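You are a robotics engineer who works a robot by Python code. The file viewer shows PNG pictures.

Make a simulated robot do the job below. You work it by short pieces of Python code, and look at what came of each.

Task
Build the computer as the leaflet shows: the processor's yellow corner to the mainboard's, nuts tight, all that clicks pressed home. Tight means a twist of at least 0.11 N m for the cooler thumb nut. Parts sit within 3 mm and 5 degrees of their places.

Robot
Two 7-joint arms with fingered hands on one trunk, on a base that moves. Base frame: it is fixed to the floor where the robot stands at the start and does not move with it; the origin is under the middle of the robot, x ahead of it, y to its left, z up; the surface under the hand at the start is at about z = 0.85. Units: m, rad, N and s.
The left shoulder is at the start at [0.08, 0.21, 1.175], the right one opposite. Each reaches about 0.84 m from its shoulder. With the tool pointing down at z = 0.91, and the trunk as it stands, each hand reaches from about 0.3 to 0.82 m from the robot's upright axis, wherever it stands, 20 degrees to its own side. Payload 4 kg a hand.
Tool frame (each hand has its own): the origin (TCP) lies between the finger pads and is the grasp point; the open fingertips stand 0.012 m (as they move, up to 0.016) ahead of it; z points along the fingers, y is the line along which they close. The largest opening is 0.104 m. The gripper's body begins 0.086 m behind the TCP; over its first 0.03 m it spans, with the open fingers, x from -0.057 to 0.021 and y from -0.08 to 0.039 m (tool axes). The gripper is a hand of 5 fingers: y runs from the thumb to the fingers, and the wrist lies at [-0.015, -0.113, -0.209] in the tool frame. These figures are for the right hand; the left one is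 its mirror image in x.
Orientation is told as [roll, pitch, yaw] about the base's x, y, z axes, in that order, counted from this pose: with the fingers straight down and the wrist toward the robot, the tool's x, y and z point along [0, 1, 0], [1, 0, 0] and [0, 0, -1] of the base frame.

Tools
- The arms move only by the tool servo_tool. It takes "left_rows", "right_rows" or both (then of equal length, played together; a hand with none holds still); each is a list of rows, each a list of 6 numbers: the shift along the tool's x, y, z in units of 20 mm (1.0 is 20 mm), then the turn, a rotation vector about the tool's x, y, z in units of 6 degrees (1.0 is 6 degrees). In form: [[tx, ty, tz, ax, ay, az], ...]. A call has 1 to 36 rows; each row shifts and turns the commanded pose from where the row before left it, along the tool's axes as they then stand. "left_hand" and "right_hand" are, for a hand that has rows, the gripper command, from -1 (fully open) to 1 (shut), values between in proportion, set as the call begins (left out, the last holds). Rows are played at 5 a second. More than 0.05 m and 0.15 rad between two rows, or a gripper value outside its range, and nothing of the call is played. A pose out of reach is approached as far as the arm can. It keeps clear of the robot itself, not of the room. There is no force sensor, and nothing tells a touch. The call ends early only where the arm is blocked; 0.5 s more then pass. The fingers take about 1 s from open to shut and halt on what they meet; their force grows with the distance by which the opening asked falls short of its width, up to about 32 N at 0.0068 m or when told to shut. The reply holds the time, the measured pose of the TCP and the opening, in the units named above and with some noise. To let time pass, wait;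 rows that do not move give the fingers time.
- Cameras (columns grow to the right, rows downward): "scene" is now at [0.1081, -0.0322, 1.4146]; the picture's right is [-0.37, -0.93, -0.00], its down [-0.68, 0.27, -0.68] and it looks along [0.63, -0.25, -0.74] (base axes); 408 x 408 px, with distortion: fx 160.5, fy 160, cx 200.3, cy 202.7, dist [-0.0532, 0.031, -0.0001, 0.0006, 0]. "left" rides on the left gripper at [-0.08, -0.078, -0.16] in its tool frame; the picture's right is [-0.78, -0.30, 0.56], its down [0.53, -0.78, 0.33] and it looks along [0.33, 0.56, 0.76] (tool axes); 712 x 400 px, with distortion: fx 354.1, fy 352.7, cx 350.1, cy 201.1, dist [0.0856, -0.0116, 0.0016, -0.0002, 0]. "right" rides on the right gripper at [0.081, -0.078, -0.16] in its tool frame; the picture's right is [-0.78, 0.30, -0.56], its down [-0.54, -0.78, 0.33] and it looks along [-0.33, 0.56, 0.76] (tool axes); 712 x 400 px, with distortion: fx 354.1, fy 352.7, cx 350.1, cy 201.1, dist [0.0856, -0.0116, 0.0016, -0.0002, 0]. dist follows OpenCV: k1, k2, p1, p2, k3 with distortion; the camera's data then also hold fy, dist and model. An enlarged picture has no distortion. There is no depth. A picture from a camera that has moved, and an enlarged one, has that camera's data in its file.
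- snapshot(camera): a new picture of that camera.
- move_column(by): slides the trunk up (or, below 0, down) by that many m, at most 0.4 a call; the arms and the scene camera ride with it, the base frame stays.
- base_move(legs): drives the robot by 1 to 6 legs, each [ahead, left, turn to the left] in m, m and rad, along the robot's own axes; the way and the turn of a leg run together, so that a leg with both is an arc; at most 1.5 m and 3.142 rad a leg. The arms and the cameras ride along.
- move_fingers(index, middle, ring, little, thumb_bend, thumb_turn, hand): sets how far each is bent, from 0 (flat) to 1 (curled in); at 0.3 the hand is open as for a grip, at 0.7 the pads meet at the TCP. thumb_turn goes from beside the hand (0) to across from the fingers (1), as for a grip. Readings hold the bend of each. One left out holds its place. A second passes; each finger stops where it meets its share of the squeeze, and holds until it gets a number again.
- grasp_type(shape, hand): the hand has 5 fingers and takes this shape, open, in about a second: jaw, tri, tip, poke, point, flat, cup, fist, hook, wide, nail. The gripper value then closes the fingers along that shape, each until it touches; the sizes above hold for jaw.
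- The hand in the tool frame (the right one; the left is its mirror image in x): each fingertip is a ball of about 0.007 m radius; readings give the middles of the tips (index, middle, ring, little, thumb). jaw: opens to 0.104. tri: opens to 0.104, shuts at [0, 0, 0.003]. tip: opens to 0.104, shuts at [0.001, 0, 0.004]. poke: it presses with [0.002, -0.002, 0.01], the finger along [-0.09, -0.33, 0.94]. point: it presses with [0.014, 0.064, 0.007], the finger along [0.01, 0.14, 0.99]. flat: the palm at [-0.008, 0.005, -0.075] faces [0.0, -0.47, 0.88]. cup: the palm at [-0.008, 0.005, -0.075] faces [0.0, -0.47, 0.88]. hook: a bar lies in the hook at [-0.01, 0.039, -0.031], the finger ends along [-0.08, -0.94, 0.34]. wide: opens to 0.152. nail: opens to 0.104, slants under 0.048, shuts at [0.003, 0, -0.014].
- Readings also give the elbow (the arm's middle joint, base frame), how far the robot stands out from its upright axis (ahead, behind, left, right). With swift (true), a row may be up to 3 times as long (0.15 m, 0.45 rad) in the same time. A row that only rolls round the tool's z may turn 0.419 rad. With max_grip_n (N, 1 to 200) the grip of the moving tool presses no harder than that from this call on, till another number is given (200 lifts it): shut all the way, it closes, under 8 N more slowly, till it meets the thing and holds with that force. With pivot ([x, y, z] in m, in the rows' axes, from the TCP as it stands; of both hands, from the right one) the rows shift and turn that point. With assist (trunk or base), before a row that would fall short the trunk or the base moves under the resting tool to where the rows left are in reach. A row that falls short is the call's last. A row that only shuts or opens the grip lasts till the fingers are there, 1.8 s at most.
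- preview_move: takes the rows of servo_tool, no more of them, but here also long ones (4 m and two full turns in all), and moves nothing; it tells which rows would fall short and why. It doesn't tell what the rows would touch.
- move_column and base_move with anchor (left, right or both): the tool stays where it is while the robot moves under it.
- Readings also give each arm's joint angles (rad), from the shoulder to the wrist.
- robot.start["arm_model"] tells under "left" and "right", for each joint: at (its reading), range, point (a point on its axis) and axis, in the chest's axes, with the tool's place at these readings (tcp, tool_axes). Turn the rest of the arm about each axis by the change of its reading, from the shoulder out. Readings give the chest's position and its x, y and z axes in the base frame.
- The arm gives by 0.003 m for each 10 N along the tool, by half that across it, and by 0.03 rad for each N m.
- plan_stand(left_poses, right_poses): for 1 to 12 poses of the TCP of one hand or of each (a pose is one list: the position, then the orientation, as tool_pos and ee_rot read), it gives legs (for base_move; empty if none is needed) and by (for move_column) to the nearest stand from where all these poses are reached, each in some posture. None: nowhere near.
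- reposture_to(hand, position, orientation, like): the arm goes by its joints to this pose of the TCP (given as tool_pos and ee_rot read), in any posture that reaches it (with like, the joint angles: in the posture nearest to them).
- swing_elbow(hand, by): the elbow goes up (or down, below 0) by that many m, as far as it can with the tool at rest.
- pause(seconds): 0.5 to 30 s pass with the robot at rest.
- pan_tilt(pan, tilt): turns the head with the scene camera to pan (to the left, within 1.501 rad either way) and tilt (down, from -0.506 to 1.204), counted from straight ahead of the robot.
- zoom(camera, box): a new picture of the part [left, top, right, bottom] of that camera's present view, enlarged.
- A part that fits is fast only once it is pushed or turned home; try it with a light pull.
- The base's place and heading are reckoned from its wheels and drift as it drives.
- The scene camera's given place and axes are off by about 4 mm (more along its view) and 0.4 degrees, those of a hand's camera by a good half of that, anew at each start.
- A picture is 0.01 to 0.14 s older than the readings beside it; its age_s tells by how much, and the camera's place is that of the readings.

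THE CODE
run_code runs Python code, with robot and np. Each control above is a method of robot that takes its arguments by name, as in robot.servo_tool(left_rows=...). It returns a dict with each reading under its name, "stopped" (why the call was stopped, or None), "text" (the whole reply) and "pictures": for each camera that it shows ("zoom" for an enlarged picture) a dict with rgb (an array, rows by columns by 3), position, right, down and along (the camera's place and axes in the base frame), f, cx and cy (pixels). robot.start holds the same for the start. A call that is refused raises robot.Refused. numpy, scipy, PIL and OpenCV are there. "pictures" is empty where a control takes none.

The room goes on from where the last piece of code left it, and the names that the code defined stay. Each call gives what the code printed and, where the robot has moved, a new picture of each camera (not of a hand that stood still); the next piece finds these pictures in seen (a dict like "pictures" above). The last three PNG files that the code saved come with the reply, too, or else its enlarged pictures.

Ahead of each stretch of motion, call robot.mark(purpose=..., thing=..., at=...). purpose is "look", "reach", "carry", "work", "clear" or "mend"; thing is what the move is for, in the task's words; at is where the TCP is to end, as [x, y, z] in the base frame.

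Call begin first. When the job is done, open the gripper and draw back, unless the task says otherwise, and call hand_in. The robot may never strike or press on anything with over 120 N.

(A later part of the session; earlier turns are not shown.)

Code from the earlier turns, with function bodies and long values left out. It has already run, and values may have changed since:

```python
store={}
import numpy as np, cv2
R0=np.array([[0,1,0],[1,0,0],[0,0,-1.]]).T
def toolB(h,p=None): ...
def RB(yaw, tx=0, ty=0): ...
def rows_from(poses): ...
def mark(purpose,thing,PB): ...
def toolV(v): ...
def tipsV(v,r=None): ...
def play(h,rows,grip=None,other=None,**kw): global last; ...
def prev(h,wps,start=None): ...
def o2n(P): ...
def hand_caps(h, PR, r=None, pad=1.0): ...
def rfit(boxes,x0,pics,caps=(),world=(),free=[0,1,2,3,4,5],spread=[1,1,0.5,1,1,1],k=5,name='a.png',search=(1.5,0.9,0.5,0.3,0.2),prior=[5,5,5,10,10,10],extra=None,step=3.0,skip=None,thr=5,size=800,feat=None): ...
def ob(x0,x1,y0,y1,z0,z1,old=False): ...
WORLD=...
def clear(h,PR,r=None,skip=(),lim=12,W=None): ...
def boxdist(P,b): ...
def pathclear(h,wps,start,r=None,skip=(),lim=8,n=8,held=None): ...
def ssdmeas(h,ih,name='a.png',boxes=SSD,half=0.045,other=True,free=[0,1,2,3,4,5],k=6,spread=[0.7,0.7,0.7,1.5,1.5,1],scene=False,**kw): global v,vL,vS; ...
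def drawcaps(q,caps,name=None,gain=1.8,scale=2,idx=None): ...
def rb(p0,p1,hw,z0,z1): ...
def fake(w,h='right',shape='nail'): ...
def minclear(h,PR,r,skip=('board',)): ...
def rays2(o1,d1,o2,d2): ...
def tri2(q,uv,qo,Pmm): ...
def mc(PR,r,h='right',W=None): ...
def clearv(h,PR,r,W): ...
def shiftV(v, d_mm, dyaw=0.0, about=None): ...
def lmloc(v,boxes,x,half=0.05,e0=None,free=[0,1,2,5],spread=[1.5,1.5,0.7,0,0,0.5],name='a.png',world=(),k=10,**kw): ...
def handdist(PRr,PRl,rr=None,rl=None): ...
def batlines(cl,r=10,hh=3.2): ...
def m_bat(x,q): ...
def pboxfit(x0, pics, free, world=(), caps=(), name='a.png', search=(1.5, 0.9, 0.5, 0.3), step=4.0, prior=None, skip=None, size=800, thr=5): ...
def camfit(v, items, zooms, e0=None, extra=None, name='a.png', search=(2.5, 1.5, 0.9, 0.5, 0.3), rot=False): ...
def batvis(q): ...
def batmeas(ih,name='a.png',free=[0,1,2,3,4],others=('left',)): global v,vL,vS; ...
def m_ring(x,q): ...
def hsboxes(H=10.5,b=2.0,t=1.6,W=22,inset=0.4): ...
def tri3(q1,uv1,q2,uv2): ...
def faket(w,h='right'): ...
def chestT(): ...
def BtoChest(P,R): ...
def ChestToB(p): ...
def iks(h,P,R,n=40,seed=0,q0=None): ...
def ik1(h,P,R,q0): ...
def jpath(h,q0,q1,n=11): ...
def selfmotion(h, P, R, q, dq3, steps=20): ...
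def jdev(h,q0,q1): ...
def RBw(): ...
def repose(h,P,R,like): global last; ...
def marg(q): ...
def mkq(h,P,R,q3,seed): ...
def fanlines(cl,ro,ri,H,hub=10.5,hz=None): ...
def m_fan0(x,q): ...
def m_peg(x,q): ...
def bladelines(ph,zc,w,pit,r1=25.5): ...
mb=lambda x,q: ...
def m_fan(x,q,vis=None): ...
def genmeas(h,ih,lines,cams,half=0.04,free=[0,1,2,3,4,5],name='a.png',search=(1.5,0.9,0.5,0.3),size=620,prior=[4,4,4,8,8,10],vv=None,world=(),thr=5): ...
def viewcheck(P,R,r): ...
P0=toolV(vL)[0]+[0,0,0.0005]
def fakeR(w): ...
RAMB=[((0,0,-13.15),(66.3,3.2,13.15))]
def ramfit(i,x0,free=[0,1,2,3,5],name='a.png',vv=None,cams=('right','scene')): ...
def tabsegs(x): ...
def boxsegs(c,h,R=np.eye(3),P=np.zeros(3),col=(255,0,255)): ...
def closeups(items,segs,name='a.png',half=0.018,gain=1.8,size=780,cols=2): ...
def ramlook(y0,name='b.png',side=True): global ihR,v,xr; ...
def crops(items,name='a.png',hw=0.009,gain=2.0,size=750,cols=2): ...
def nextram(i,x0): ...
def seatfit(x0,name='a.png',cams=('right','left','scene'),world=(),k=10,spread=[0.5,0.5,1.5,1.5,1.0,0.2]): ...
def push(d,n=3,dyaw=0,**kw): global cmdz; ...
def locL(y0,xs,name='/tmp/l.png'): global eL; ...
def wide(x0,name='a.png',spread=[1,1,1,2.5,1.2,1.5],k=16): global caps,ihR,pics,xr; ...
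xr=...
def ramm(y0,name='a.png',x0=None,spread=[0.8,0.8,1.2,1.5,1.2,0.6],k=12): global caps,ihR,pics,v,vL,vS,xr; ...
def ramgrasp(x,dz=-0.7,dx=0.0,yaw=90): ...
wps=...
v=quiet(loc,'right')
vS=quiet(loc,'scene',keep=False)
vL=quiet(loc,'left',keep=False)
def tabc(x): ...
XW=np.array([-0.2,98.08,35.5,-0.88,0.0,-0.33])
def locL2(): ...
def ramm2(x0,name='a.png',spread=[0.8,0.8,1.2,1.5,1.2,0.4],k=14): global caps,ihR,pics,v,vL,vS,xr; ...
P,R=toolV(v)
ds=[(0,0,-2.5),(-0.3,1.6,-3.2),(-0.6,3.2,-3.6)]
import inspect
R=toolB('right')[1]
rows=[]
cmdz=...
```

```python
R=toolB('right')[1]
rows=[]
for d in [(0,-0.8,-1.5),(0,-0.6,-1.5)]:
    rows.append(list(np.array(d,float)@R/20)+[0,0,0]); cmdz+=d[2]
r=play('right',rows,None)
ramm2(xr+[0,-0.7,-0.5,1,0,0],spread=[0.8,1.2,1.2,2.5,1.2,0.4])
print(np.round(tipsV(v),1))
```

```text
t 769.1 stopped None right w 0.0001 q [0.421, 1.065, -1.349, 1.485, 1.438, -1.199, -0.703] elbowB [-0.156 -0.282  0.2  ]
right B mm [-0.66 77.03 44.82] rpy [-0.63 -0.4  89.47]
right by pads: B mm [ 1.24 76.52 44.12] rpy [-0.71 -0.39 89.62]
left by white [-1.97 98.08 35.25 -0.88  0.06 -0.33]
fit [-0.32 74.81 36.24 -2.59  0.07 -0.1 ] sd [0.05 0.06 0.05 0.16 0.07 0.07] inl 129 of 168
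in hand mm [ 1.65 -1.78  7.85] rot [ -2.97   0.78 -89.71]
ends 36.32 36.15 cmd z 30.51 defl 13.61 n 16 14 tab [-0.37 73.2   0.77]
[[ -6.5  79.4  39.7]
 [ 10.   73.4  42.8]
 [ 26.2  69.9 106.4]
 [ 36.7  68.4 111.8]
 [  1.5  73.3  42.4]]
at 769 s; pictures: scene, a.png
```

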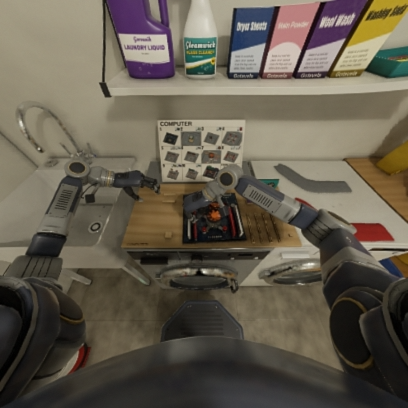

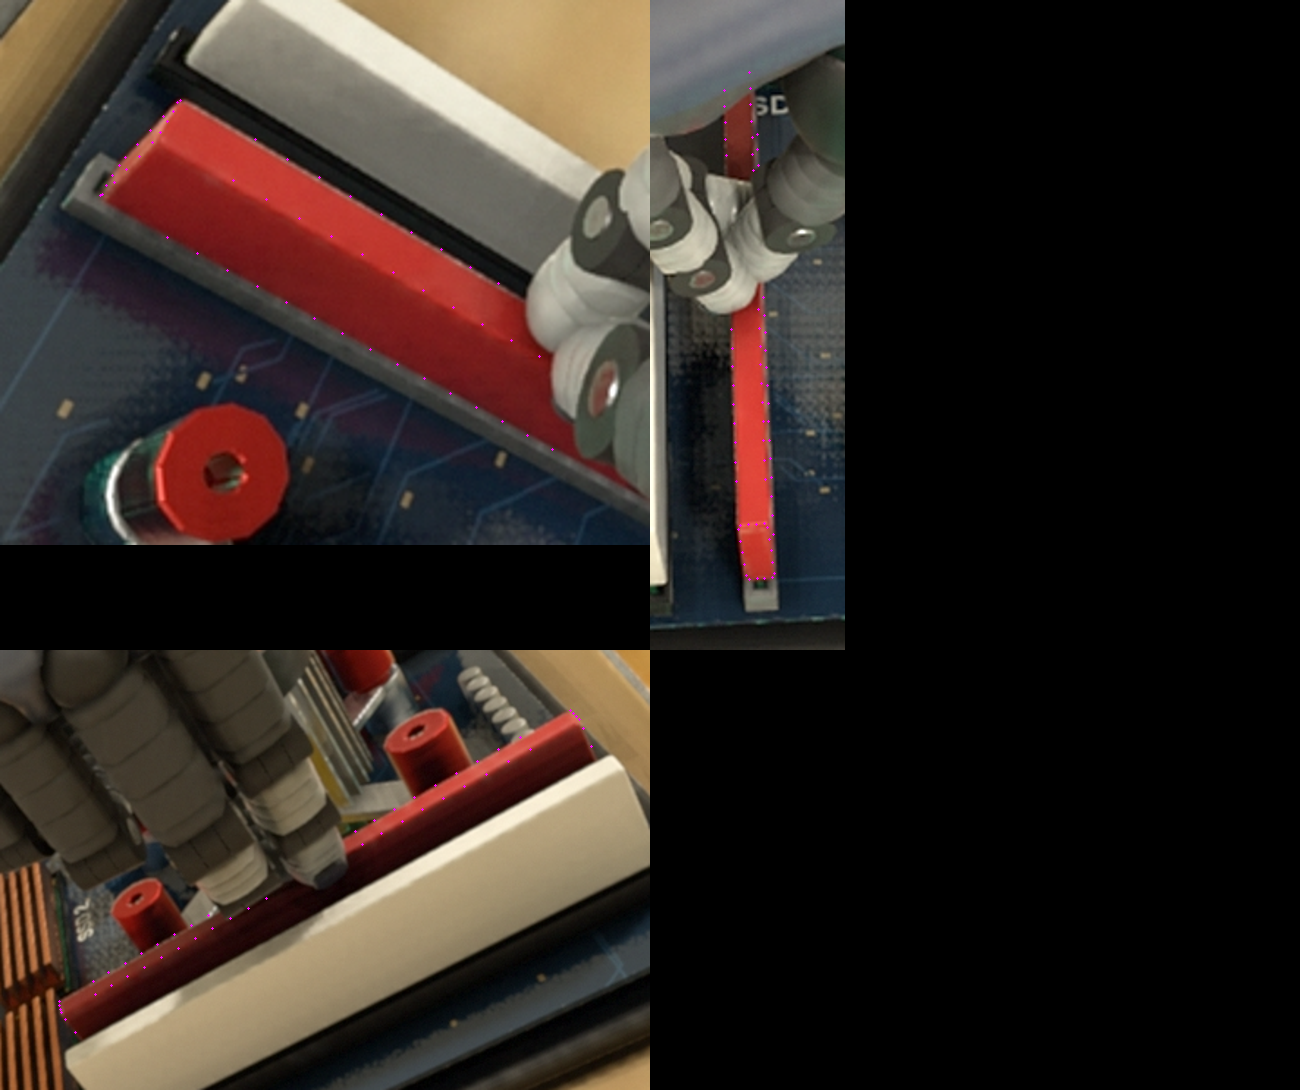

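```python
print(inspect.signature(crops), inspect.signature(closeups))
xw=seatfit(XW,name='b.png')
crops([('right',v,np.array([-66,74,12])),('right',v,np.array([-66,98,12])),('scene',vS,np.array([-66,86,12])),('left',vL,np.array([-66,86,25])),('left',vL,np.array([66,86,25])),('scene',vS,np.array([-66,-86,12]))],'a.png',22,1.3)
```

```text
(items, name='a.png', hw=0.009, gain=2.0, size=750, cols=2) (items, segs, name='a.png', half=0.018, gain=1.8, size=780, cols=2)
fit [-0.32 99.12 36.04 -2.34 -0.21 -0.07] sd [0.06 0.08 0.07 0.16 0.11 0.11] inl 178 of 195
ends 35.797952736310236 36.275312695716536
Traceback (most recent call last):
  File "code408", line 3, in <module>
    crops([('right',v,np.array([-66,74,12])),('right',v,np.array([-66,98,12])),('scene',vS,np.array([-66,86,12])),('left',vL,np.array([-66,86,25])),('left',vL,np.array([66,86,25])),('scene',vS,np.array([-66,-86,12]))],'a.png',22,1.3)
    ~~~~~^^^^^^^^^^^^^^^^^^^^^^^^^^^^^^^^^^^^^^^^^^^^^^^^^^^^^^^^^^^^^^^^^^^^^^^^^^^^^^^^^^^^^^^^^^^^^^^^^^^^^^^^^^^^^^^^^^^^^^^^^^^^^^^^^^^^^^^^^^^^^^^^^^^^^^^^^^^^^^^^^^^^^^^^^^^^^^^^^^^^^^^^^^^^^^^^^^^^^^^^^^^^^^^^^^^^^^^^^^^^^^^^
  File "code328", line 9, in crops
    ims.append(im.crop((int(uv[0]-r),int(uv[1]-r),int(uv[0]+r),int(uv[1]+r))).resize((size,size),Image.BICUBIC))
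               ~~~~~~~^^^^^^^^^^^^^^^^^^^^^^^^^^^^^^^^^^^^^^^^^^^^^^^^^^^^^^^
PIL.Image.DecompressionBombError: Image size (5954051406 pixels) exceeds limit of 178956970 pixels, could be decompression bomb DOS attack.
at 769 s; pictures: b.png
```

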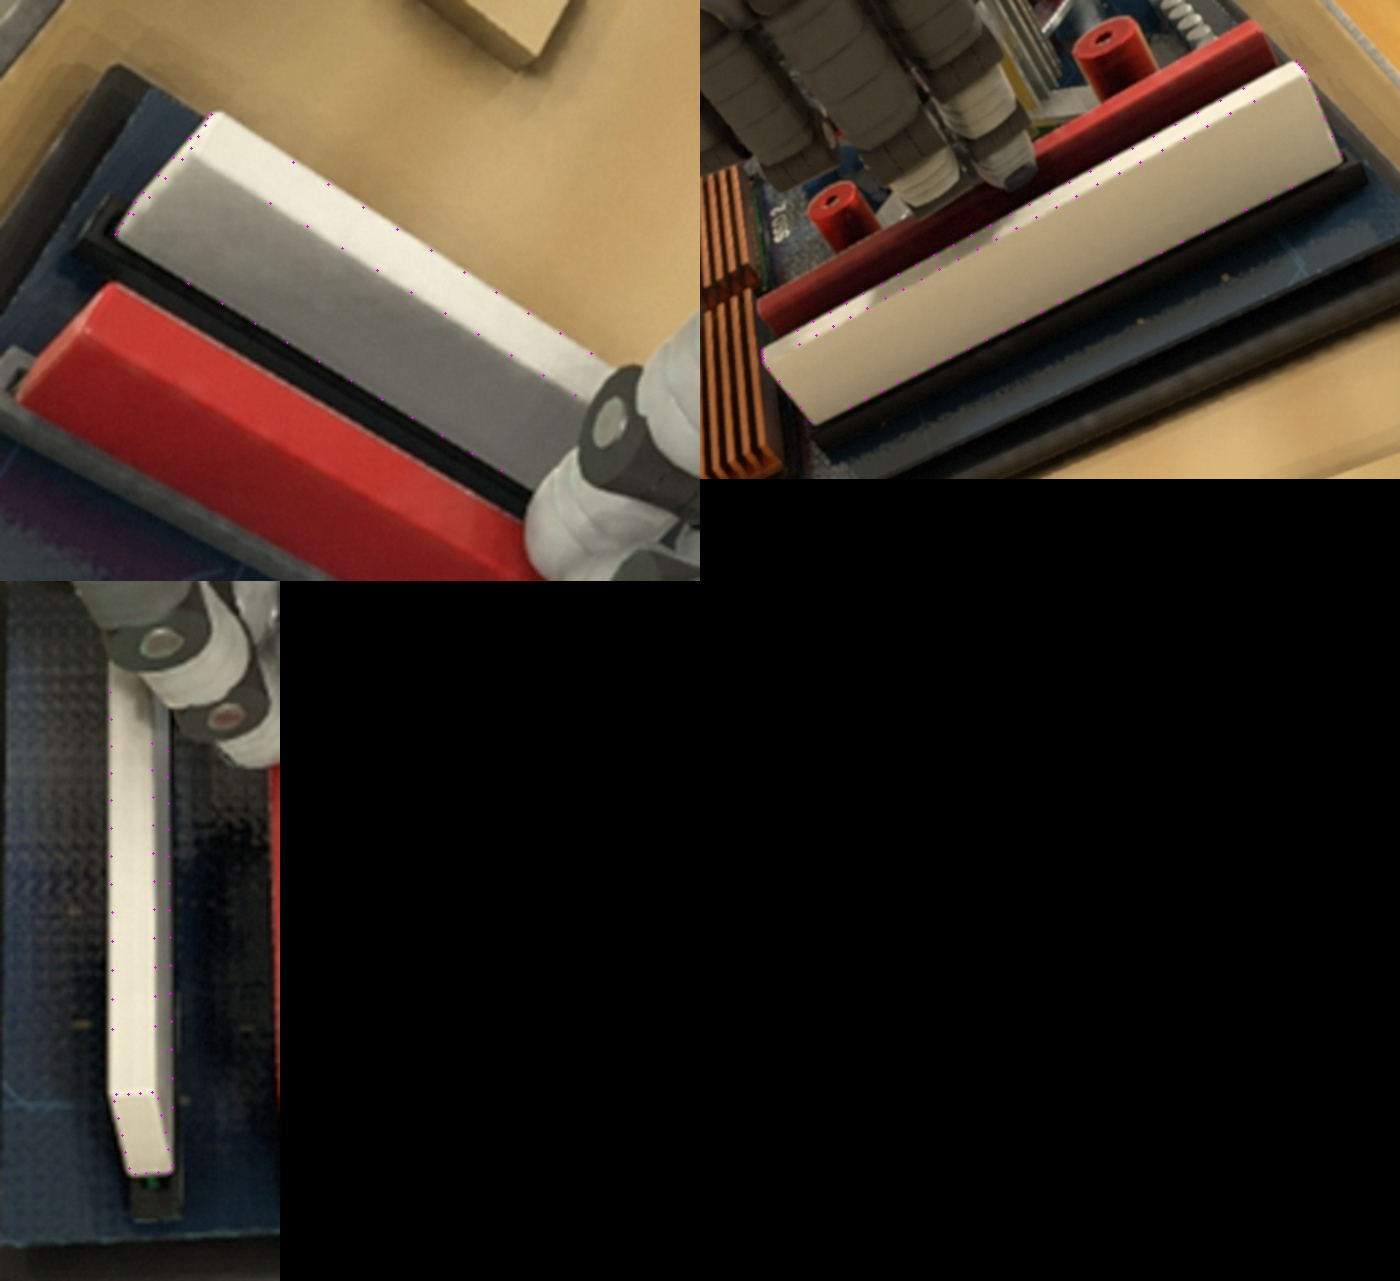

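```python
crops([('right',v,np.array([-62,74,10])),('right',v,np.array([-62,98,10])),('scene',vS,np.array([-66,86,14])),('scene',vS,np.array([-66,-86,14]))],'a.png',0.02,1.5)
```

```text
at 769 s; pictures: a.png
```

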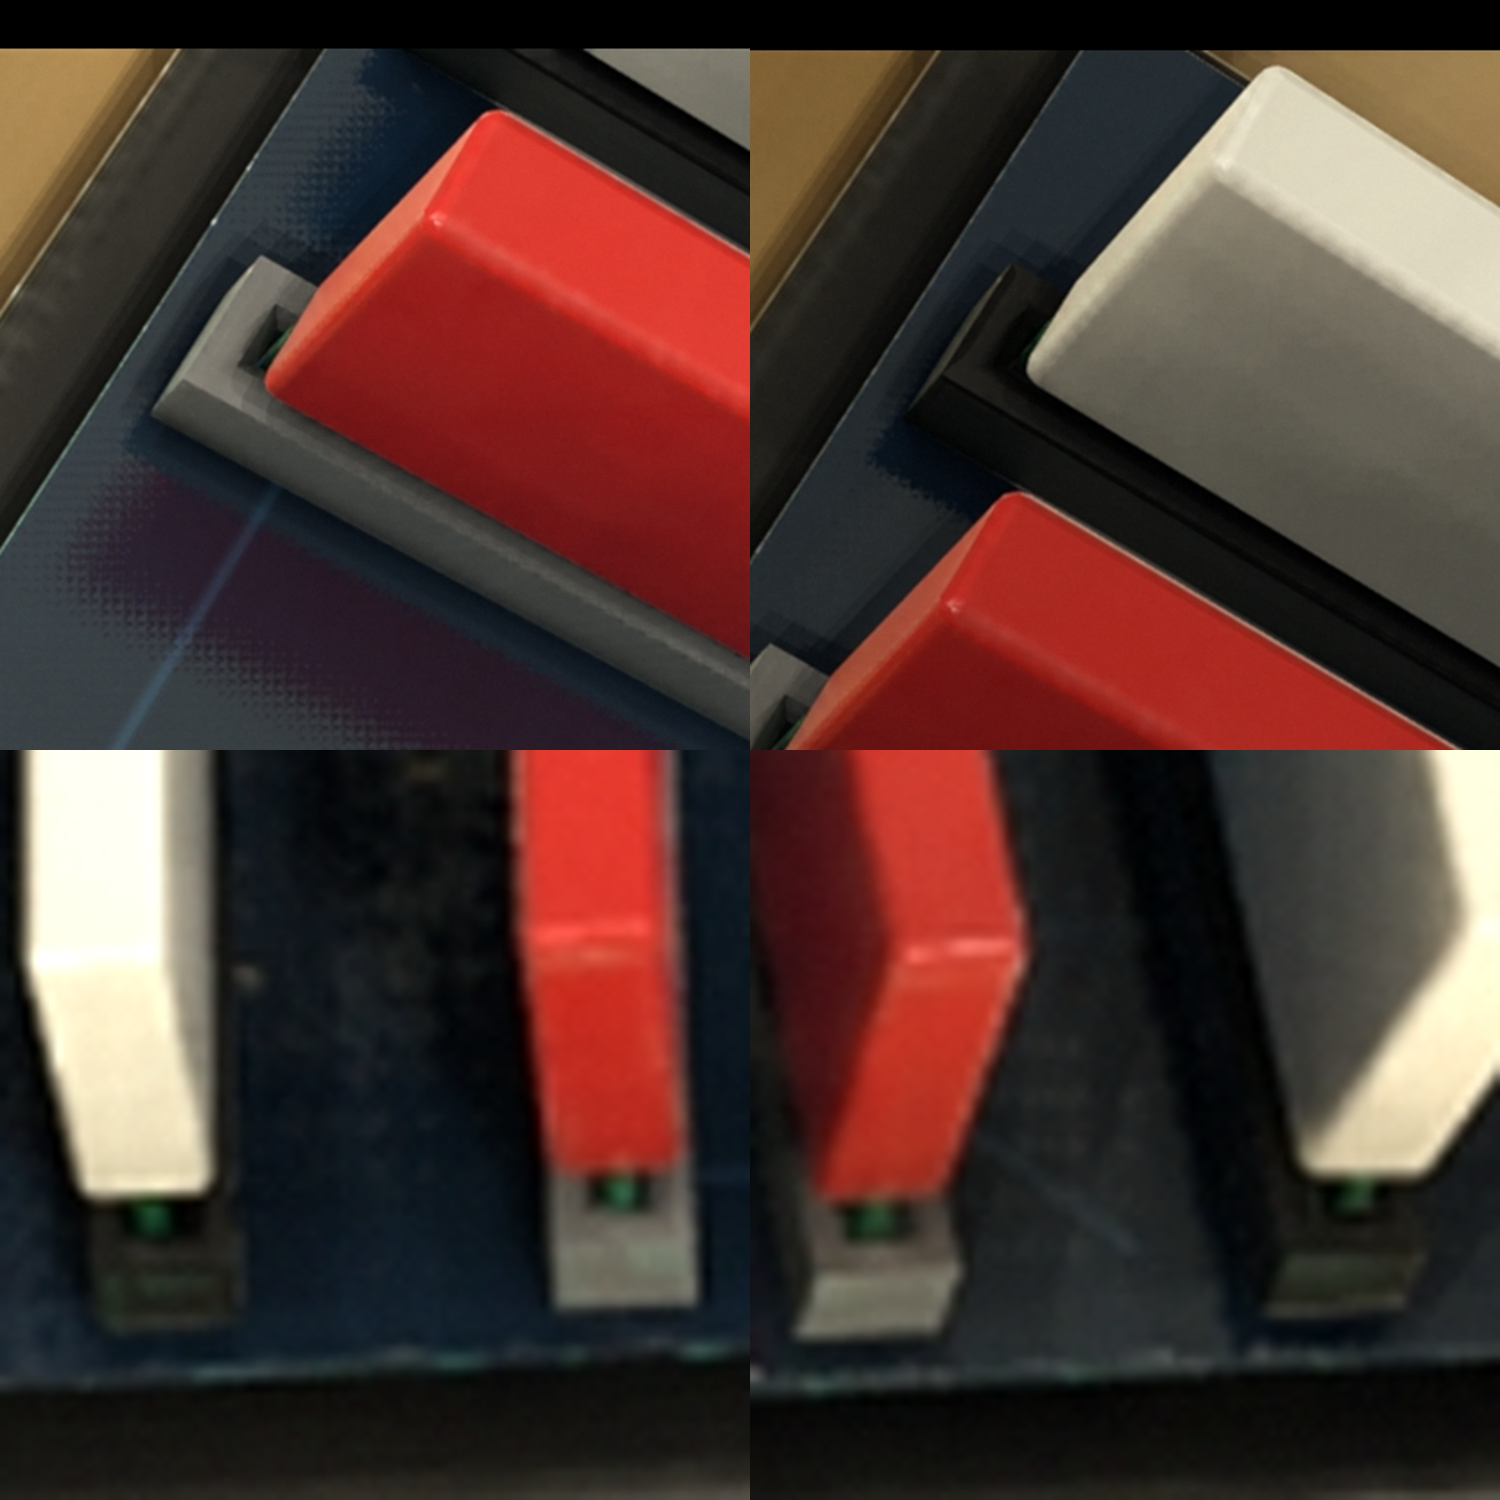

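```python
z=robot.zoom(camera='scene',box=[158,118,250,186])
from PIL import Image
im=Image.fromarray(z['pictures']['zoom']['rgb']); print(im.size)
im.resize((im.size[0]*3,im.size[1]*3),Image.BICUBIC).save('a.png')
print(list(store.keys()))
```

```text
(408, 408)
['s_board', 's_right', 's_left', 'l1', 'l2', 'r1', 'r2', 'r3', 's_all', 's_shelf', 's_floor', 'l3', 'l4', 'leaf1', 'leaf2', 'leaf3', 'L_n3', 'S_n3', 'R_bat', 'S_ram', 'S_cards', 'S_mid', 'R_ssdB', 'R_H1', 'R_H2', 'R_slots', 'L_slots', 'L_peg', 'R_peg', 'L_slots2', 'L_peg2', 'L_leaf']
at 769 s; pictures: a.png
```

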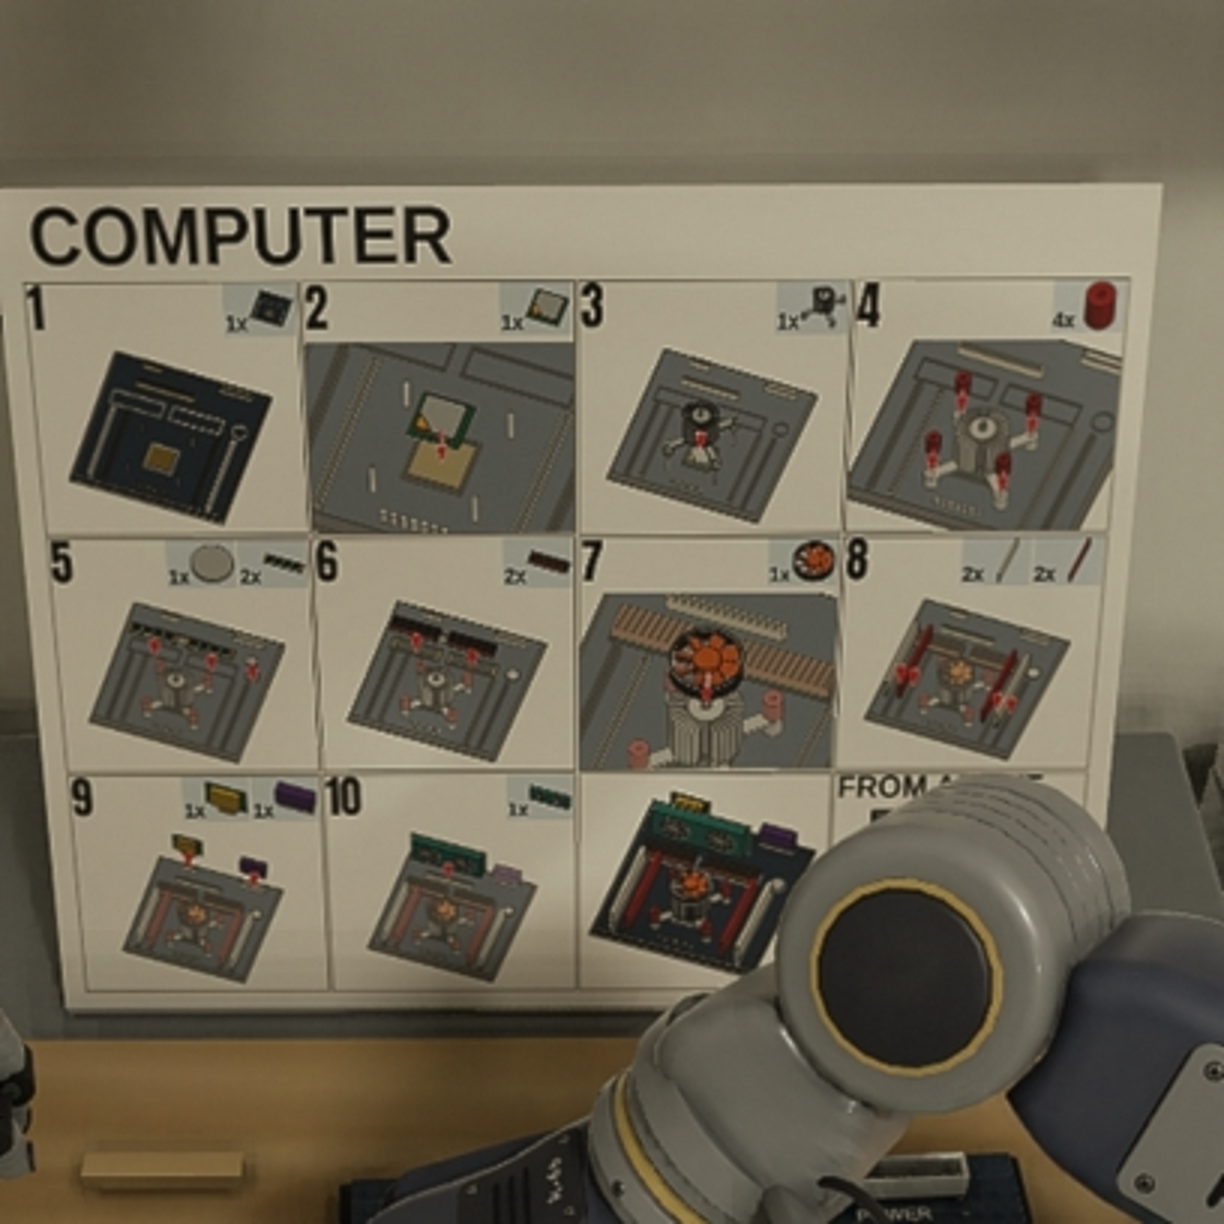

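```python
def desc(o):
    if isinstance(o,dict): return ('pic',o['rgb'].shape) if 'rgb' in o else list(o.keys())
    return [desc(x) for x in o]
for k in ['L_leaf','S_cards','S_mid','R_slots','L_slots','L_slots2','R_ssdB']: print(k,desc(store[k]))
def sheet(pics,name,cols=2,size=750,gain=1.3):
    ims=[]
    for p in pics:
        a=np.clip(p['rgb'].astype(float)*gain,0,255).astype(np.uint8); im=Image.fromarray(a)
        s=size/max(im.size); ims.append(im.resize((int(im.size[0]*s),int(im.size[1]*s)),Image.BICUBIC))
    h=max(i.size[1] for i in ims); rows=(len(ims)+cols-1)//cols
    S=Image.new('RGB',(cols*size,rows*h))
    for i,im in enumerate(ims): S.paste(im,((i%cols)*size,(i//cols)*h))
    S.save(name)
L=store['L_leaf']; L=L if isinstance(L,list) else [L]
sheet(L,'a.png')
C=store['S_cards']; C=C if isinstance(C,list) else [C]
sheet(C+store['R_slots'][:1],'b.png')
sheet(store['L_slots'][2:]+store['L_slots2'][2:],'c.png')
```

```text
L_leaf ('pic', (398, 712, 3))
S_cards ('pic', (408, 408, 3))
S_mid ('pic', (408, 408, 3))
R_slots [('pic', (398, 712, 3)), ('pic', (398, 712, 3)), ('pic', (398, 712, 3))]
L_slots [('pic', (398, 712, 3)), ('pic', (398, 712, 3)), ('pic', (398, 712, 3)), ('pic', (398, 712, 3)), ('pic', (398, 712, 3))]
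L_slots2 [('pic', (398, 712, 3)), ('pic', (398, 712, 3)), ('pic', (398, 712, 3)), ('pic', (398, 712, 3)), ('pic', (398, 712, 3))]
R_ssdB ('pic', (398, 712, 3))
at 769 s; pictures: a.png, b.png, c.png
```

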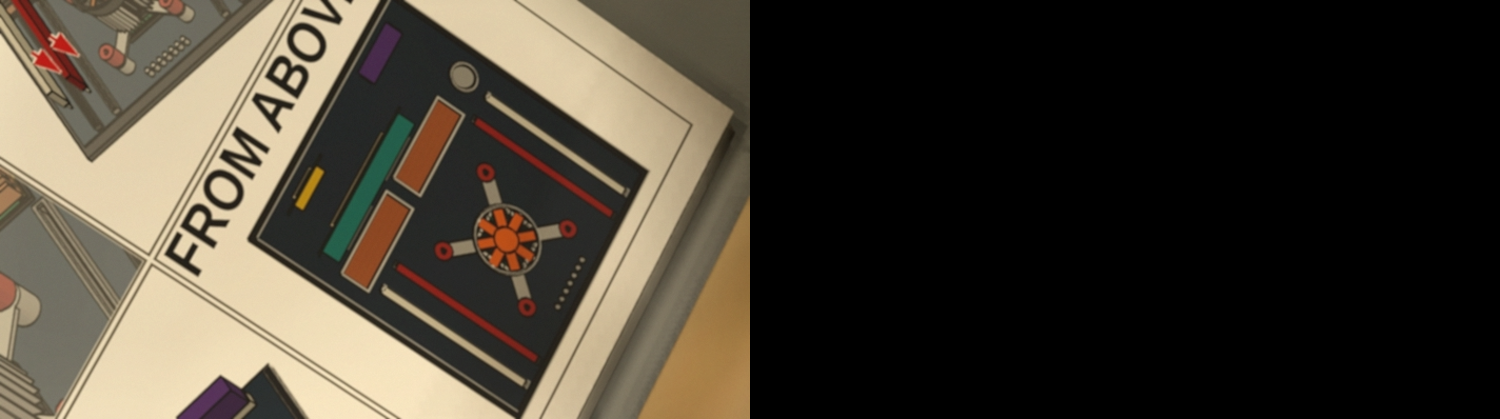

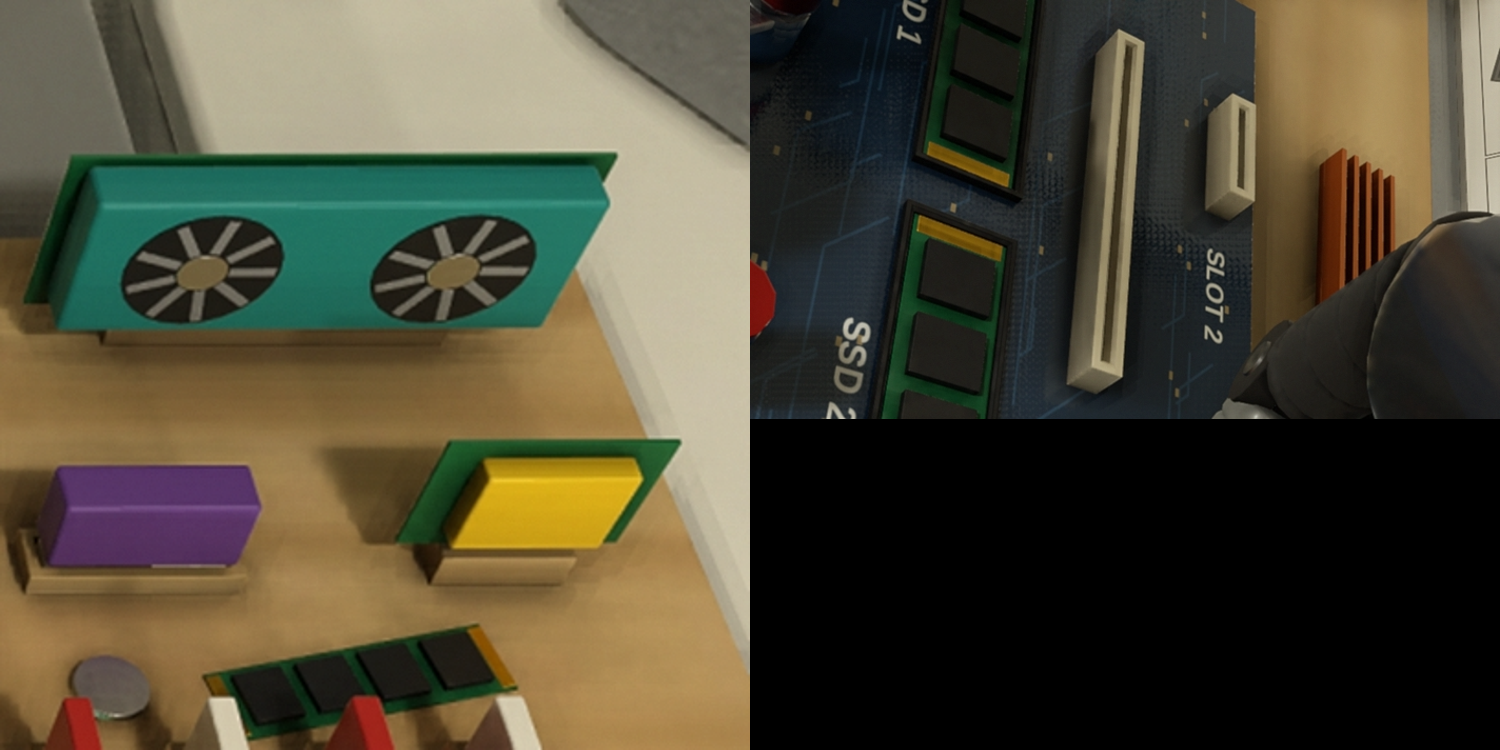

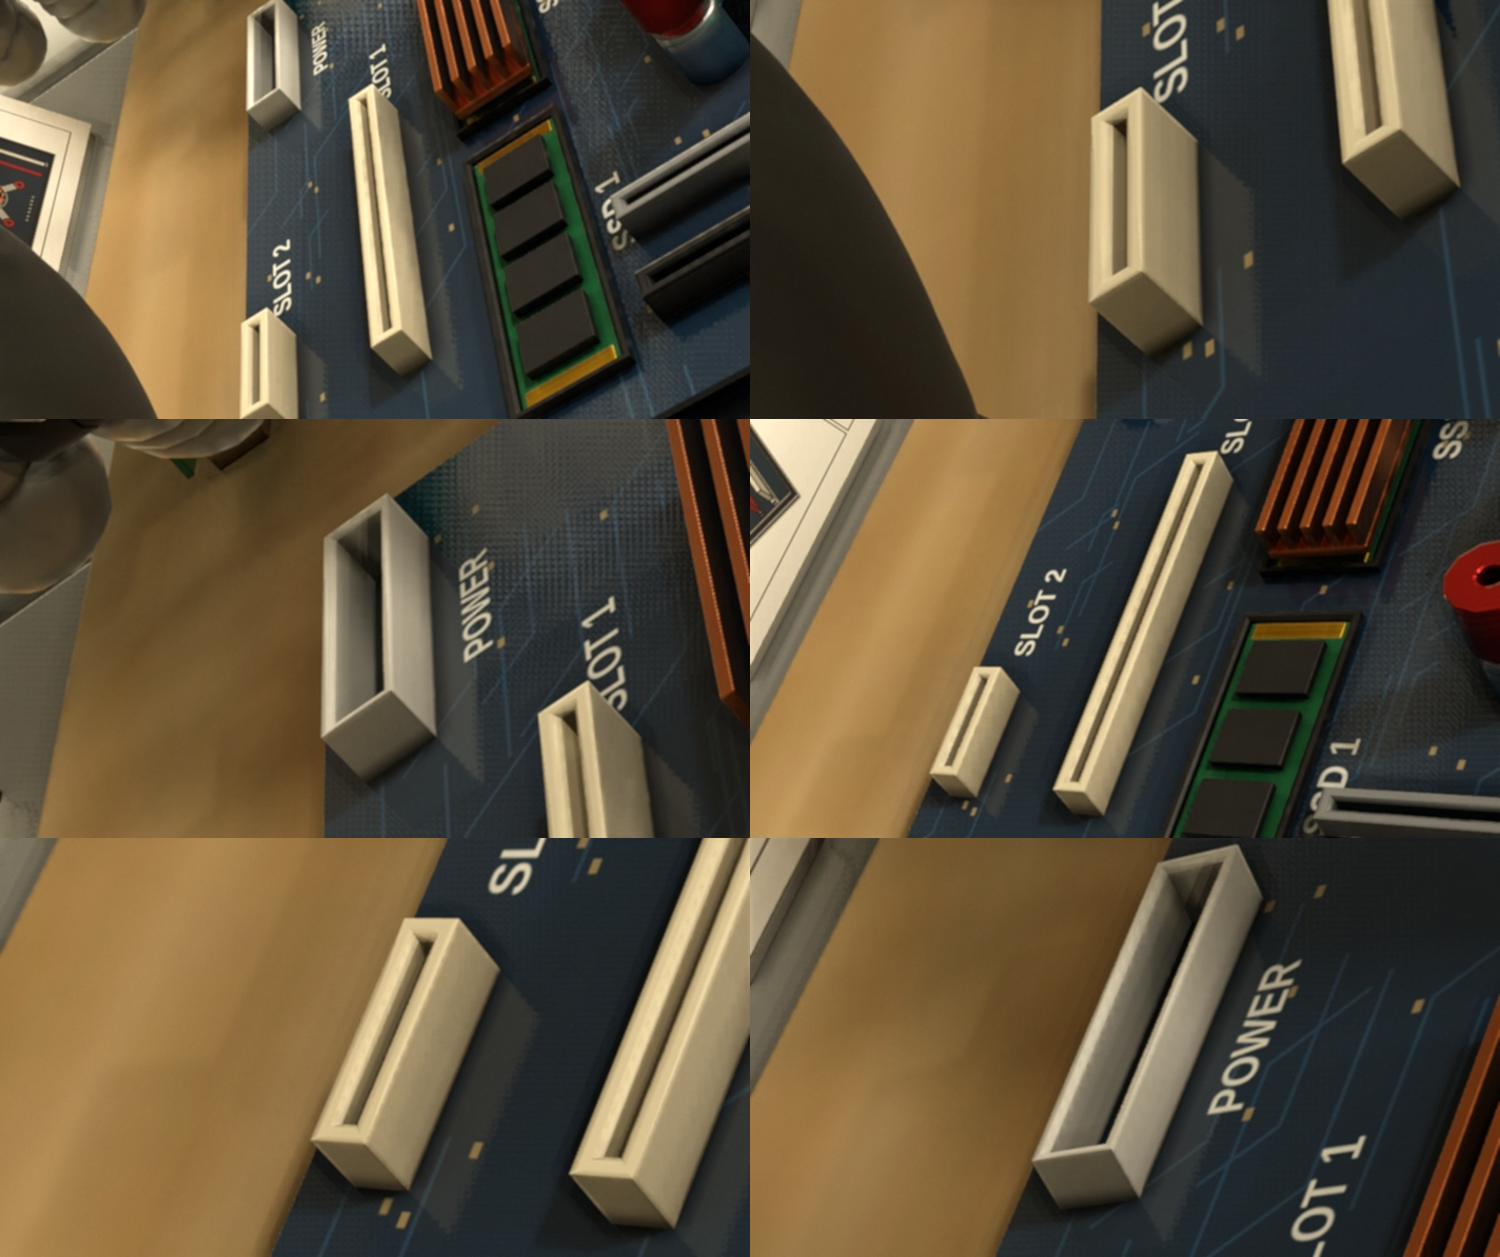

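```python
WORLD['seat74']=(np.array([-0.3,74.2,21.5]),np.array([66.4,3.3,14.3]),0.0)
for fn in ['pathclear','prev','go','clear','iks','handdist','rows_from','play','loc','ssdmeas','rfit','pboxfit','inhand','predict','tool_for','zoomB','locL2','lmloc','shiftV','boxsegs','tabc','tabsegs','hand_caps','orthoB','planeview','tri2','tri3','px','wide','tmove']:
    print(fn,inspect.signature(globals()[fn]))
print(RAMB)
P0,R0=toolV(v); print(P0*1e3)
Pc=np.array([P0[0],P0[1],cmdz*1e-3])
wps=[(np.array([0.001,0.075,0.062]),RB(89)),(np.array([0.008,0.045,0.100]),RB(72)),(np.array([0.018,-0.06,0.102]),RB(25)),(np.array([0.022,-0.122,0.072]),RB(0)),(np.array([0.022,-0.129,0.038]),RB(0))]
print(pathclear('right',wps,(np.array([0.001,0.076,0.052]),R0)))
print(prev('right',wps))
```

```text
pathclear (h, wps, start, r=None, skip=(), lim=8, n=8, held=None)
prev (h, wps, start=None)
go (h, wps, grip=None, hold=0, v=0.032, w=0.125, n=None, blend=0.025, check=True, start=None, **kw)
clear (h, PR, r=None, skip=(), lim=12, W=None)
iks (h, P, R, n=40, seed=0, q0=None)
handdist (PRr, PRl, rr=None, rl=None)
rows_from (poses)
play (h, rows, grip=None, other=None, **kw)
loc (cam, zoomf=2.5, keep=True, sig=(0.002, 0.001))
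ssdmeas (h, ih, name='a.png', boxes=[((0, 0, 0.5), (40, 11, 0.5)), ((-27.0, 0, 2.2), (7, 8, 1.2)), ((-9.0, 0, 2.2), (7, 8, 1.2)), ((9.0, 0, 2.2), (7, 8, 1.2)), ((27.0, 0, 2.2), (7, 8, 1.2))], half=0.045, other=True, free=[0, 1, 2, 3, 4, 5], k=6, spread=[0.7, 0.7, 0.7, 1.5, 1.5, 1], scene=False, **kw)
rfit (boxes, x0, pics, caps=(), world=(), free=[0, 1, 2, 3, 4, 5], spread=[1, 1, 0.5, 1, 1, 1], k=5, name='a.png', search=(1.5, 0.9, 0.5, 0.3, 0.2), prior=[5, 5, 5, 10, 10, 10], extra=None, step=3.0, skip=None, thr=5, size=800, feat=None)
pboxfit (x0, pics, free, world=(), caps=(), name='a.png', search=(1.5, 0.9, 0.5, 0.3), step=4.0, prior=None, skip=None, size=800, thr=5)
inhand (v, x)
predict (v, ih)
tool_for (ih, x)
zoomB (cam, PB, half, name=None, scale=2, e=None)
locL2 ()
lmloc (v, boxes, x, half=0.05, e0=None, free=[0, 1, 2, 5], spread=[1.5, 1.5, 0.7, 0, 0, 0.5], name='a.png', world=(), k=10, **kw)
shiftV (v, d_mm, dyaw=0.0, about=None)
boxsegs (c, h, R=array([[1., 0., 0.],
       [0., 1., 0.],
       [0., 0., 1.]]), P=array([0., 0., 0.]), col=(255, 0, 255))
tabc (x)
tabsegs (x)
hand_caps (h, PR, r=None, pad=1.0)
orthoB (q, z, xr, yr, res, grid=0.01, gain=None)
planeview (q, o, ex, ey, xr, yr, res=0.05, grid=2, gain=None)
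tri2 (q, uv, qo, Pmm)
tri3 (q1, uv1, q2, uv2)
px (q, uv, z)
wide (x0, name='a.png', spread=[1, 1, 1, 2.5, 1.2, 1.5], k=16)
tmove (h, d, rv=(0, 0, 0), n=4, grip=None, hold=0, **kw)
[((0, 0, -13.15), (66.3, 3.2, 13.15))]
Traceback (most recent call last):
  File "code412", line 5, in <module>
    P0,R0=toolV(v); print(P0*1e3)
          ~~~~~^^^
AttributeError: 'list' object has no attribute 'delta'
at 769 s; pictures: none, as the robot has not moved
```

```python
import gc,dis,types
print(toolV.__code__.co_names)
cands=[o for o in gc.get_objects() if not isinstance(o,(type,types.ModuleType)) and type(o).__module__ not in ('builtins',) and hasattr(type(o),'delta') ]
print([type(o) for o in cands][:10])
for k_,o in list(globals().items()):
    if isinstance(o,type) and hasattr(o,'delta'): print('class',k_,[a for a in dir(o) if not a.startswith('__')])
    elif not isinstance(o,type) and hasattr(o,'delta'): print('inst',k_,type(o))
users=[k_ for k_,f in list(globals().items()) if isinstance(f,types.FunctionType) and 'C' in f.__code__.co_names]
print(users)
usersL=[k_ for k_,f in list(globals().items()) if isinstance(f,types.FunctionType) and any(n in f.__code__.co_names for n in ['L','z','im','k'])]
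print(usersL)
import linecache
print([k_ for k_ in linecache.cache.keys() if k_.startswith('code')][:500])
```

```text
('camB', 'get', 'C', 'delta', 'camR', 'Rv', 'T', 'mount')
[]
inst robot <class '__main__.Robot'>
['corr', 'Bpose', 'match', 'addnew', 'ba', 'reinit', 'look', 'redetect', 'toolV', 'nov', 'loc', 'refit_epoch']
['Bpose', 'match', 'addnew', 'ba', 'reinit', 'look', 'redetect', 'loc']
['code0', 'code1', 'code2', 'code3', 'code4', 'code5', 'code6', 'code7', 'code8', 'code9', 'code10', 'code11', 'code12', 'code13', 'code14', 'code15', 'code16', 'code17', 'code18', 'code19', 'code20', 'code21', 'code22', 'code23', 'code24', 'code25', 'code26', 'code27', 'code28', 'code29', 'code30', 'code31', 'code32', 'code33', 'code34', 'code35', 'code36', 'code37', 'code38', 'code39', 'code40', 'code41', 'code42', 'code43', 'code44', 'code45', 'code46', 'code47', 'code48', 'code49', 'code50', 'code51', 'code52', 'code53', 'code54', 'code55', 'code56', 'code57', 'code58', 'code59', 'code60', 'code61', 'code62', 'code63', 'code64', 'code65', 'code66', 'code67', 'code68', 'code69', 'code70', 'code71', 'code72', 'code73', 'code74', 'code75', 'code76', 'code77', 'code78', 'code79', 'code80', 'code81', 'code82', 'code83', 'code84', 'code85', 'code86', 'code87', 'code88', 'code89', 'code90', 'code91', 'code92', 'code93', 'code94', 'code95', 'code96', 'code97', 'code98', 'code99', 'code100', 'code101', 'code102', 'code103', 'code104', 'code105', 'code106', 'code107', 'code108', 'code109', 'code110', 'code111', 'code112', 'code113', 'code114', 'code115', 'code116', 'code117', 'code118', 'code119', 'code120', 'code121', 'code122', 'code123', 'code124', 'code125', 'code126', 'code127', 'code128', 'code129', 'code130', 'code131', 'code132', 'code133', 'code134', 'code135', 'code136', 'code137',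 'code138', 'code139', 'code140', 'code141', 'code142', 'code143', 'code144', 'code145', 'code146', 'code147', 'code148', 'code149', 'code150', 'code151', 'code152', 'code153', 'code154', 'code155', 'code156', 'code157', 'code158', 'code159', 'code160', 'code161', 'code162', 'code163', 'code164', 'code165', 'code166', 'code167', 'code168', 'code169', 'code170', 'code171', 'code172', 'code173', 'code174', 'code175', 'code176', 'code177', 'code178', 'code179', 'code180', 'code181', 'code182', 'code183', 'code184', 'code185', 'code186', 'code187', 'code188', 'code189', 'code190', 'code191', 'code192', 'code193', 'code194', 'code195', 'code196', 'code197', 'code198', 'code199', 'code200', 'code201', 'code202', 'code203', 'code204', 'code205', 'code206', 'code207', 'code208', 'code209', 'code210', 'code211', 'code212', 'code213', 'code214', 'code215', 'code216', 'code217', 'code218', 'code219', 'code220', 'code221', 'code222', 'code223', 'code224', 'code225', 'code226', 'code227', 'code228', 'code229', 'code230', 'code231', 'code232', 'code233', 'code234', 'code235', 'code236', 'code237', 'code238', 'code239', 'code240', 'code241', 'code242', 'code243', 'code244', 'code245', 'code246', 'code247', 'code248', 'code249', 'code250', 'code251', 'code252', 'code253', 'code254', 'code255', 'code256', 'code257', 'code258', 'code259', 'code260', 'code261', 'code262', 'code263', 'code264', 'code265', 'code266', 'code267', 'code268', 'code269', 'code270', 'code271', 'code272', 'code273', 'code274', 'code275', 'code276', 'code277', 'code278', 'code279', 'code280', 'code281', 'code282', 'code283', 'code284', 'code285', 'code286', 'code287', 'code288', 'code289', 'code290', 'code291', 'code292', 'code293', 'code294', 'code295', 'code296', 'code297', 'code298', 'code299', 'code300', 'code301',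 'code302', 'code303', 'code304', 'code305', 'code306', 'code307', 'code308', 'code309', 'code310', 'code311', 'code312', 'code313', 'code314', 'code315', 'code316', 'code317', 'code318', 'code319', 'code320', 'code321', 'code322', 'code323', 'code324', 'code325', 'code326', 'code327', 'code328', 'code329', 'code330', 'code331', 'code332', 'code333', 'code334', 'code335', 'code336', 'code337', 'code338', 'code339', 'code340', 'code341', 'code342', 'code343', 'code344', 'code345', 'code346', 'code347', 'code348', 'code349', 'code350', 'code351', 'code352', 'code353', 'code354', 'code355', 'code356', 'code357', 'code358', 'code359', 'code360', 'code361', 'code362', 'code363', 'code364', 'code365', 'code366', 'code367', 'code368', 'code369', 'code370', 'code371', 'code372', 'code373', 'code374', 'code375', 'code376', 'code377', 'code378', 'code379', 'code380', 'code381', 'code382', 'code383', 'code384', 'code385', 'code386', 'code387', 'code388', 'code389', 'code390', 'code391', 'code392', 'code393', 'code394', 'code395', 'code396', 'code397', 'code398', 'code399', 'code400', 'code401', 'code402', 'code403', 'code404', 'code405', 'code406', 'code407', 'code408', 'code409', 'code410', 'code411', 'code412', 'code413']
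at 769 s; pictures: none, as the robot has not moved
```

```python
import re
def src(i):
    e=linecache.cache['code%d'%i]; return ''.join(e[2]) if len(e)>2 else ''
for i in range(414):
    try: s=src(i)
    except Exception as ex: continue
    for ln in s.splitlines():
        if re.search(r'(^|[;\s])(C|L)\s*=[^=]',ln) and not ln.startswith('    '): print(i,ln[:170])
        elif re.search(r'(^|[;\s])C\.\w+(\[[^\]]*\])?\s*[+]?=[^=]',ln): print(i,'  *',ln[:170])
print(list(globals().keys())[-1], len(globals()))
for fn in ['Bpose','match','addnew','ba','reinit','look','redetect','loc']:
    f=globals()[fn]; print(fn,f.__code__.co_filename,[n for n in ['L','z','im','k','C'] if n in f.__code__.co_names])
```

```text
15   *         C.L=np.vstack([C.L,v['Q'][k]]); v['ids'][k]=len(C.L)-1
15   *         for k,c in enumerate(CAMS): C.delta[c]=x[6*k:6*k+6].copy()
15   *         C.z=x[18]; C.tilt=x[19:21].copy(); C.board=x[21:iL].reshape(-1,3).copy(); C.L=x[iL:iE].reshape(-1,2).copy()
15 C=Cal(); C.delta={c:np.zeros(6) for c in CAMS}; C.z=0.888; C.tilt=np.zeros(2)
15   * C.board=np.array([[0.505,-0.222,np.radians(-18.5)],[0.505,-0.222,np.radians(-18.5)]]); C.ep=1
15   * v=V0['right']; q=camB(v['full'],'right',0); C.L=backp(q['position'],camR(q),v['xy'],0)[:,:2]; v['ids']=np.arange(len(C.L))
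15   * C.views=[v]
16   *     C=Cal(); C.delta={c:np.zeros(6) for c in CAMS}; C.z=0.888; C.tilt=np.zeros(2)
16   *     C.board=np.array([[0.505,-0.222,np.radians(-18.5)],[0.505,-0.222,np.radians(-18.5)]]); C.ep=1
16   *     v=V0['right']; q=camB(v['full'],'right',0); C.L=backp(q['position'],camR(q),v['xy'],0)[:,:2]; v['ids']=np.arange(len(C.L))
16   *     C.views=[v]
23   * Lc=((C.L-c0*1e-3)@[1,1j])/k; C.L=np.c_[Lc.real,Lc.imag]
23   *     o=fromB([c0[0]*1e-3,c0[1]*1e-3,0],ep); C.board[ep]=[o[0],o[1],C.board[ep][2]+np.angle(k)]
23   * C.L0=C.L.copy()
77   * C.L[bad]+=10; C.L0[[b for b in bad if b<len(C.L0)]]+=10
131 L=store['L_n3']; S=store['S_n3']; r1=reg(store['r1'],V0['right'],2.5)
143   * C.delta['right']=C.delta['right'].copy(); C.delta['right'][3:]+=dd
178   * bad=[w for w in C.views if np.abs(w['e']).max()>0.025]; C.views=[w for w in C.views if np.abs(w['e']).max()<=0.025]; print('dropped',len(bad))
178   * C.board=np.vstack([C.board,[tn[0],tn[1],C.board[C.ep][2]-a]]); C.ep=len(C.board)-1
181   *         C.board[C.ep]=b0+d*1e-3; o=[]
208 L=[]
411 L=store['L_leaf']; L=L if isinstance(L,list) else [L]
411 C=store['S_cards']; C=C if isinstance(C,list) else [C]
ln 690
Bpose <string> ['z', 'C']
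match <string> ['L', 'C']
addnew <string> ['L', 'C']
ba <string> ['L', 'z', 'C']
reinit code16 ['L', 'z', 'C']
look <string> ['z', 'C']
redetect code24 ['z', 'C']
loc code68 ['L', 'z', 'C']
at 769 s; pictures: none, as the robot has not moved
```

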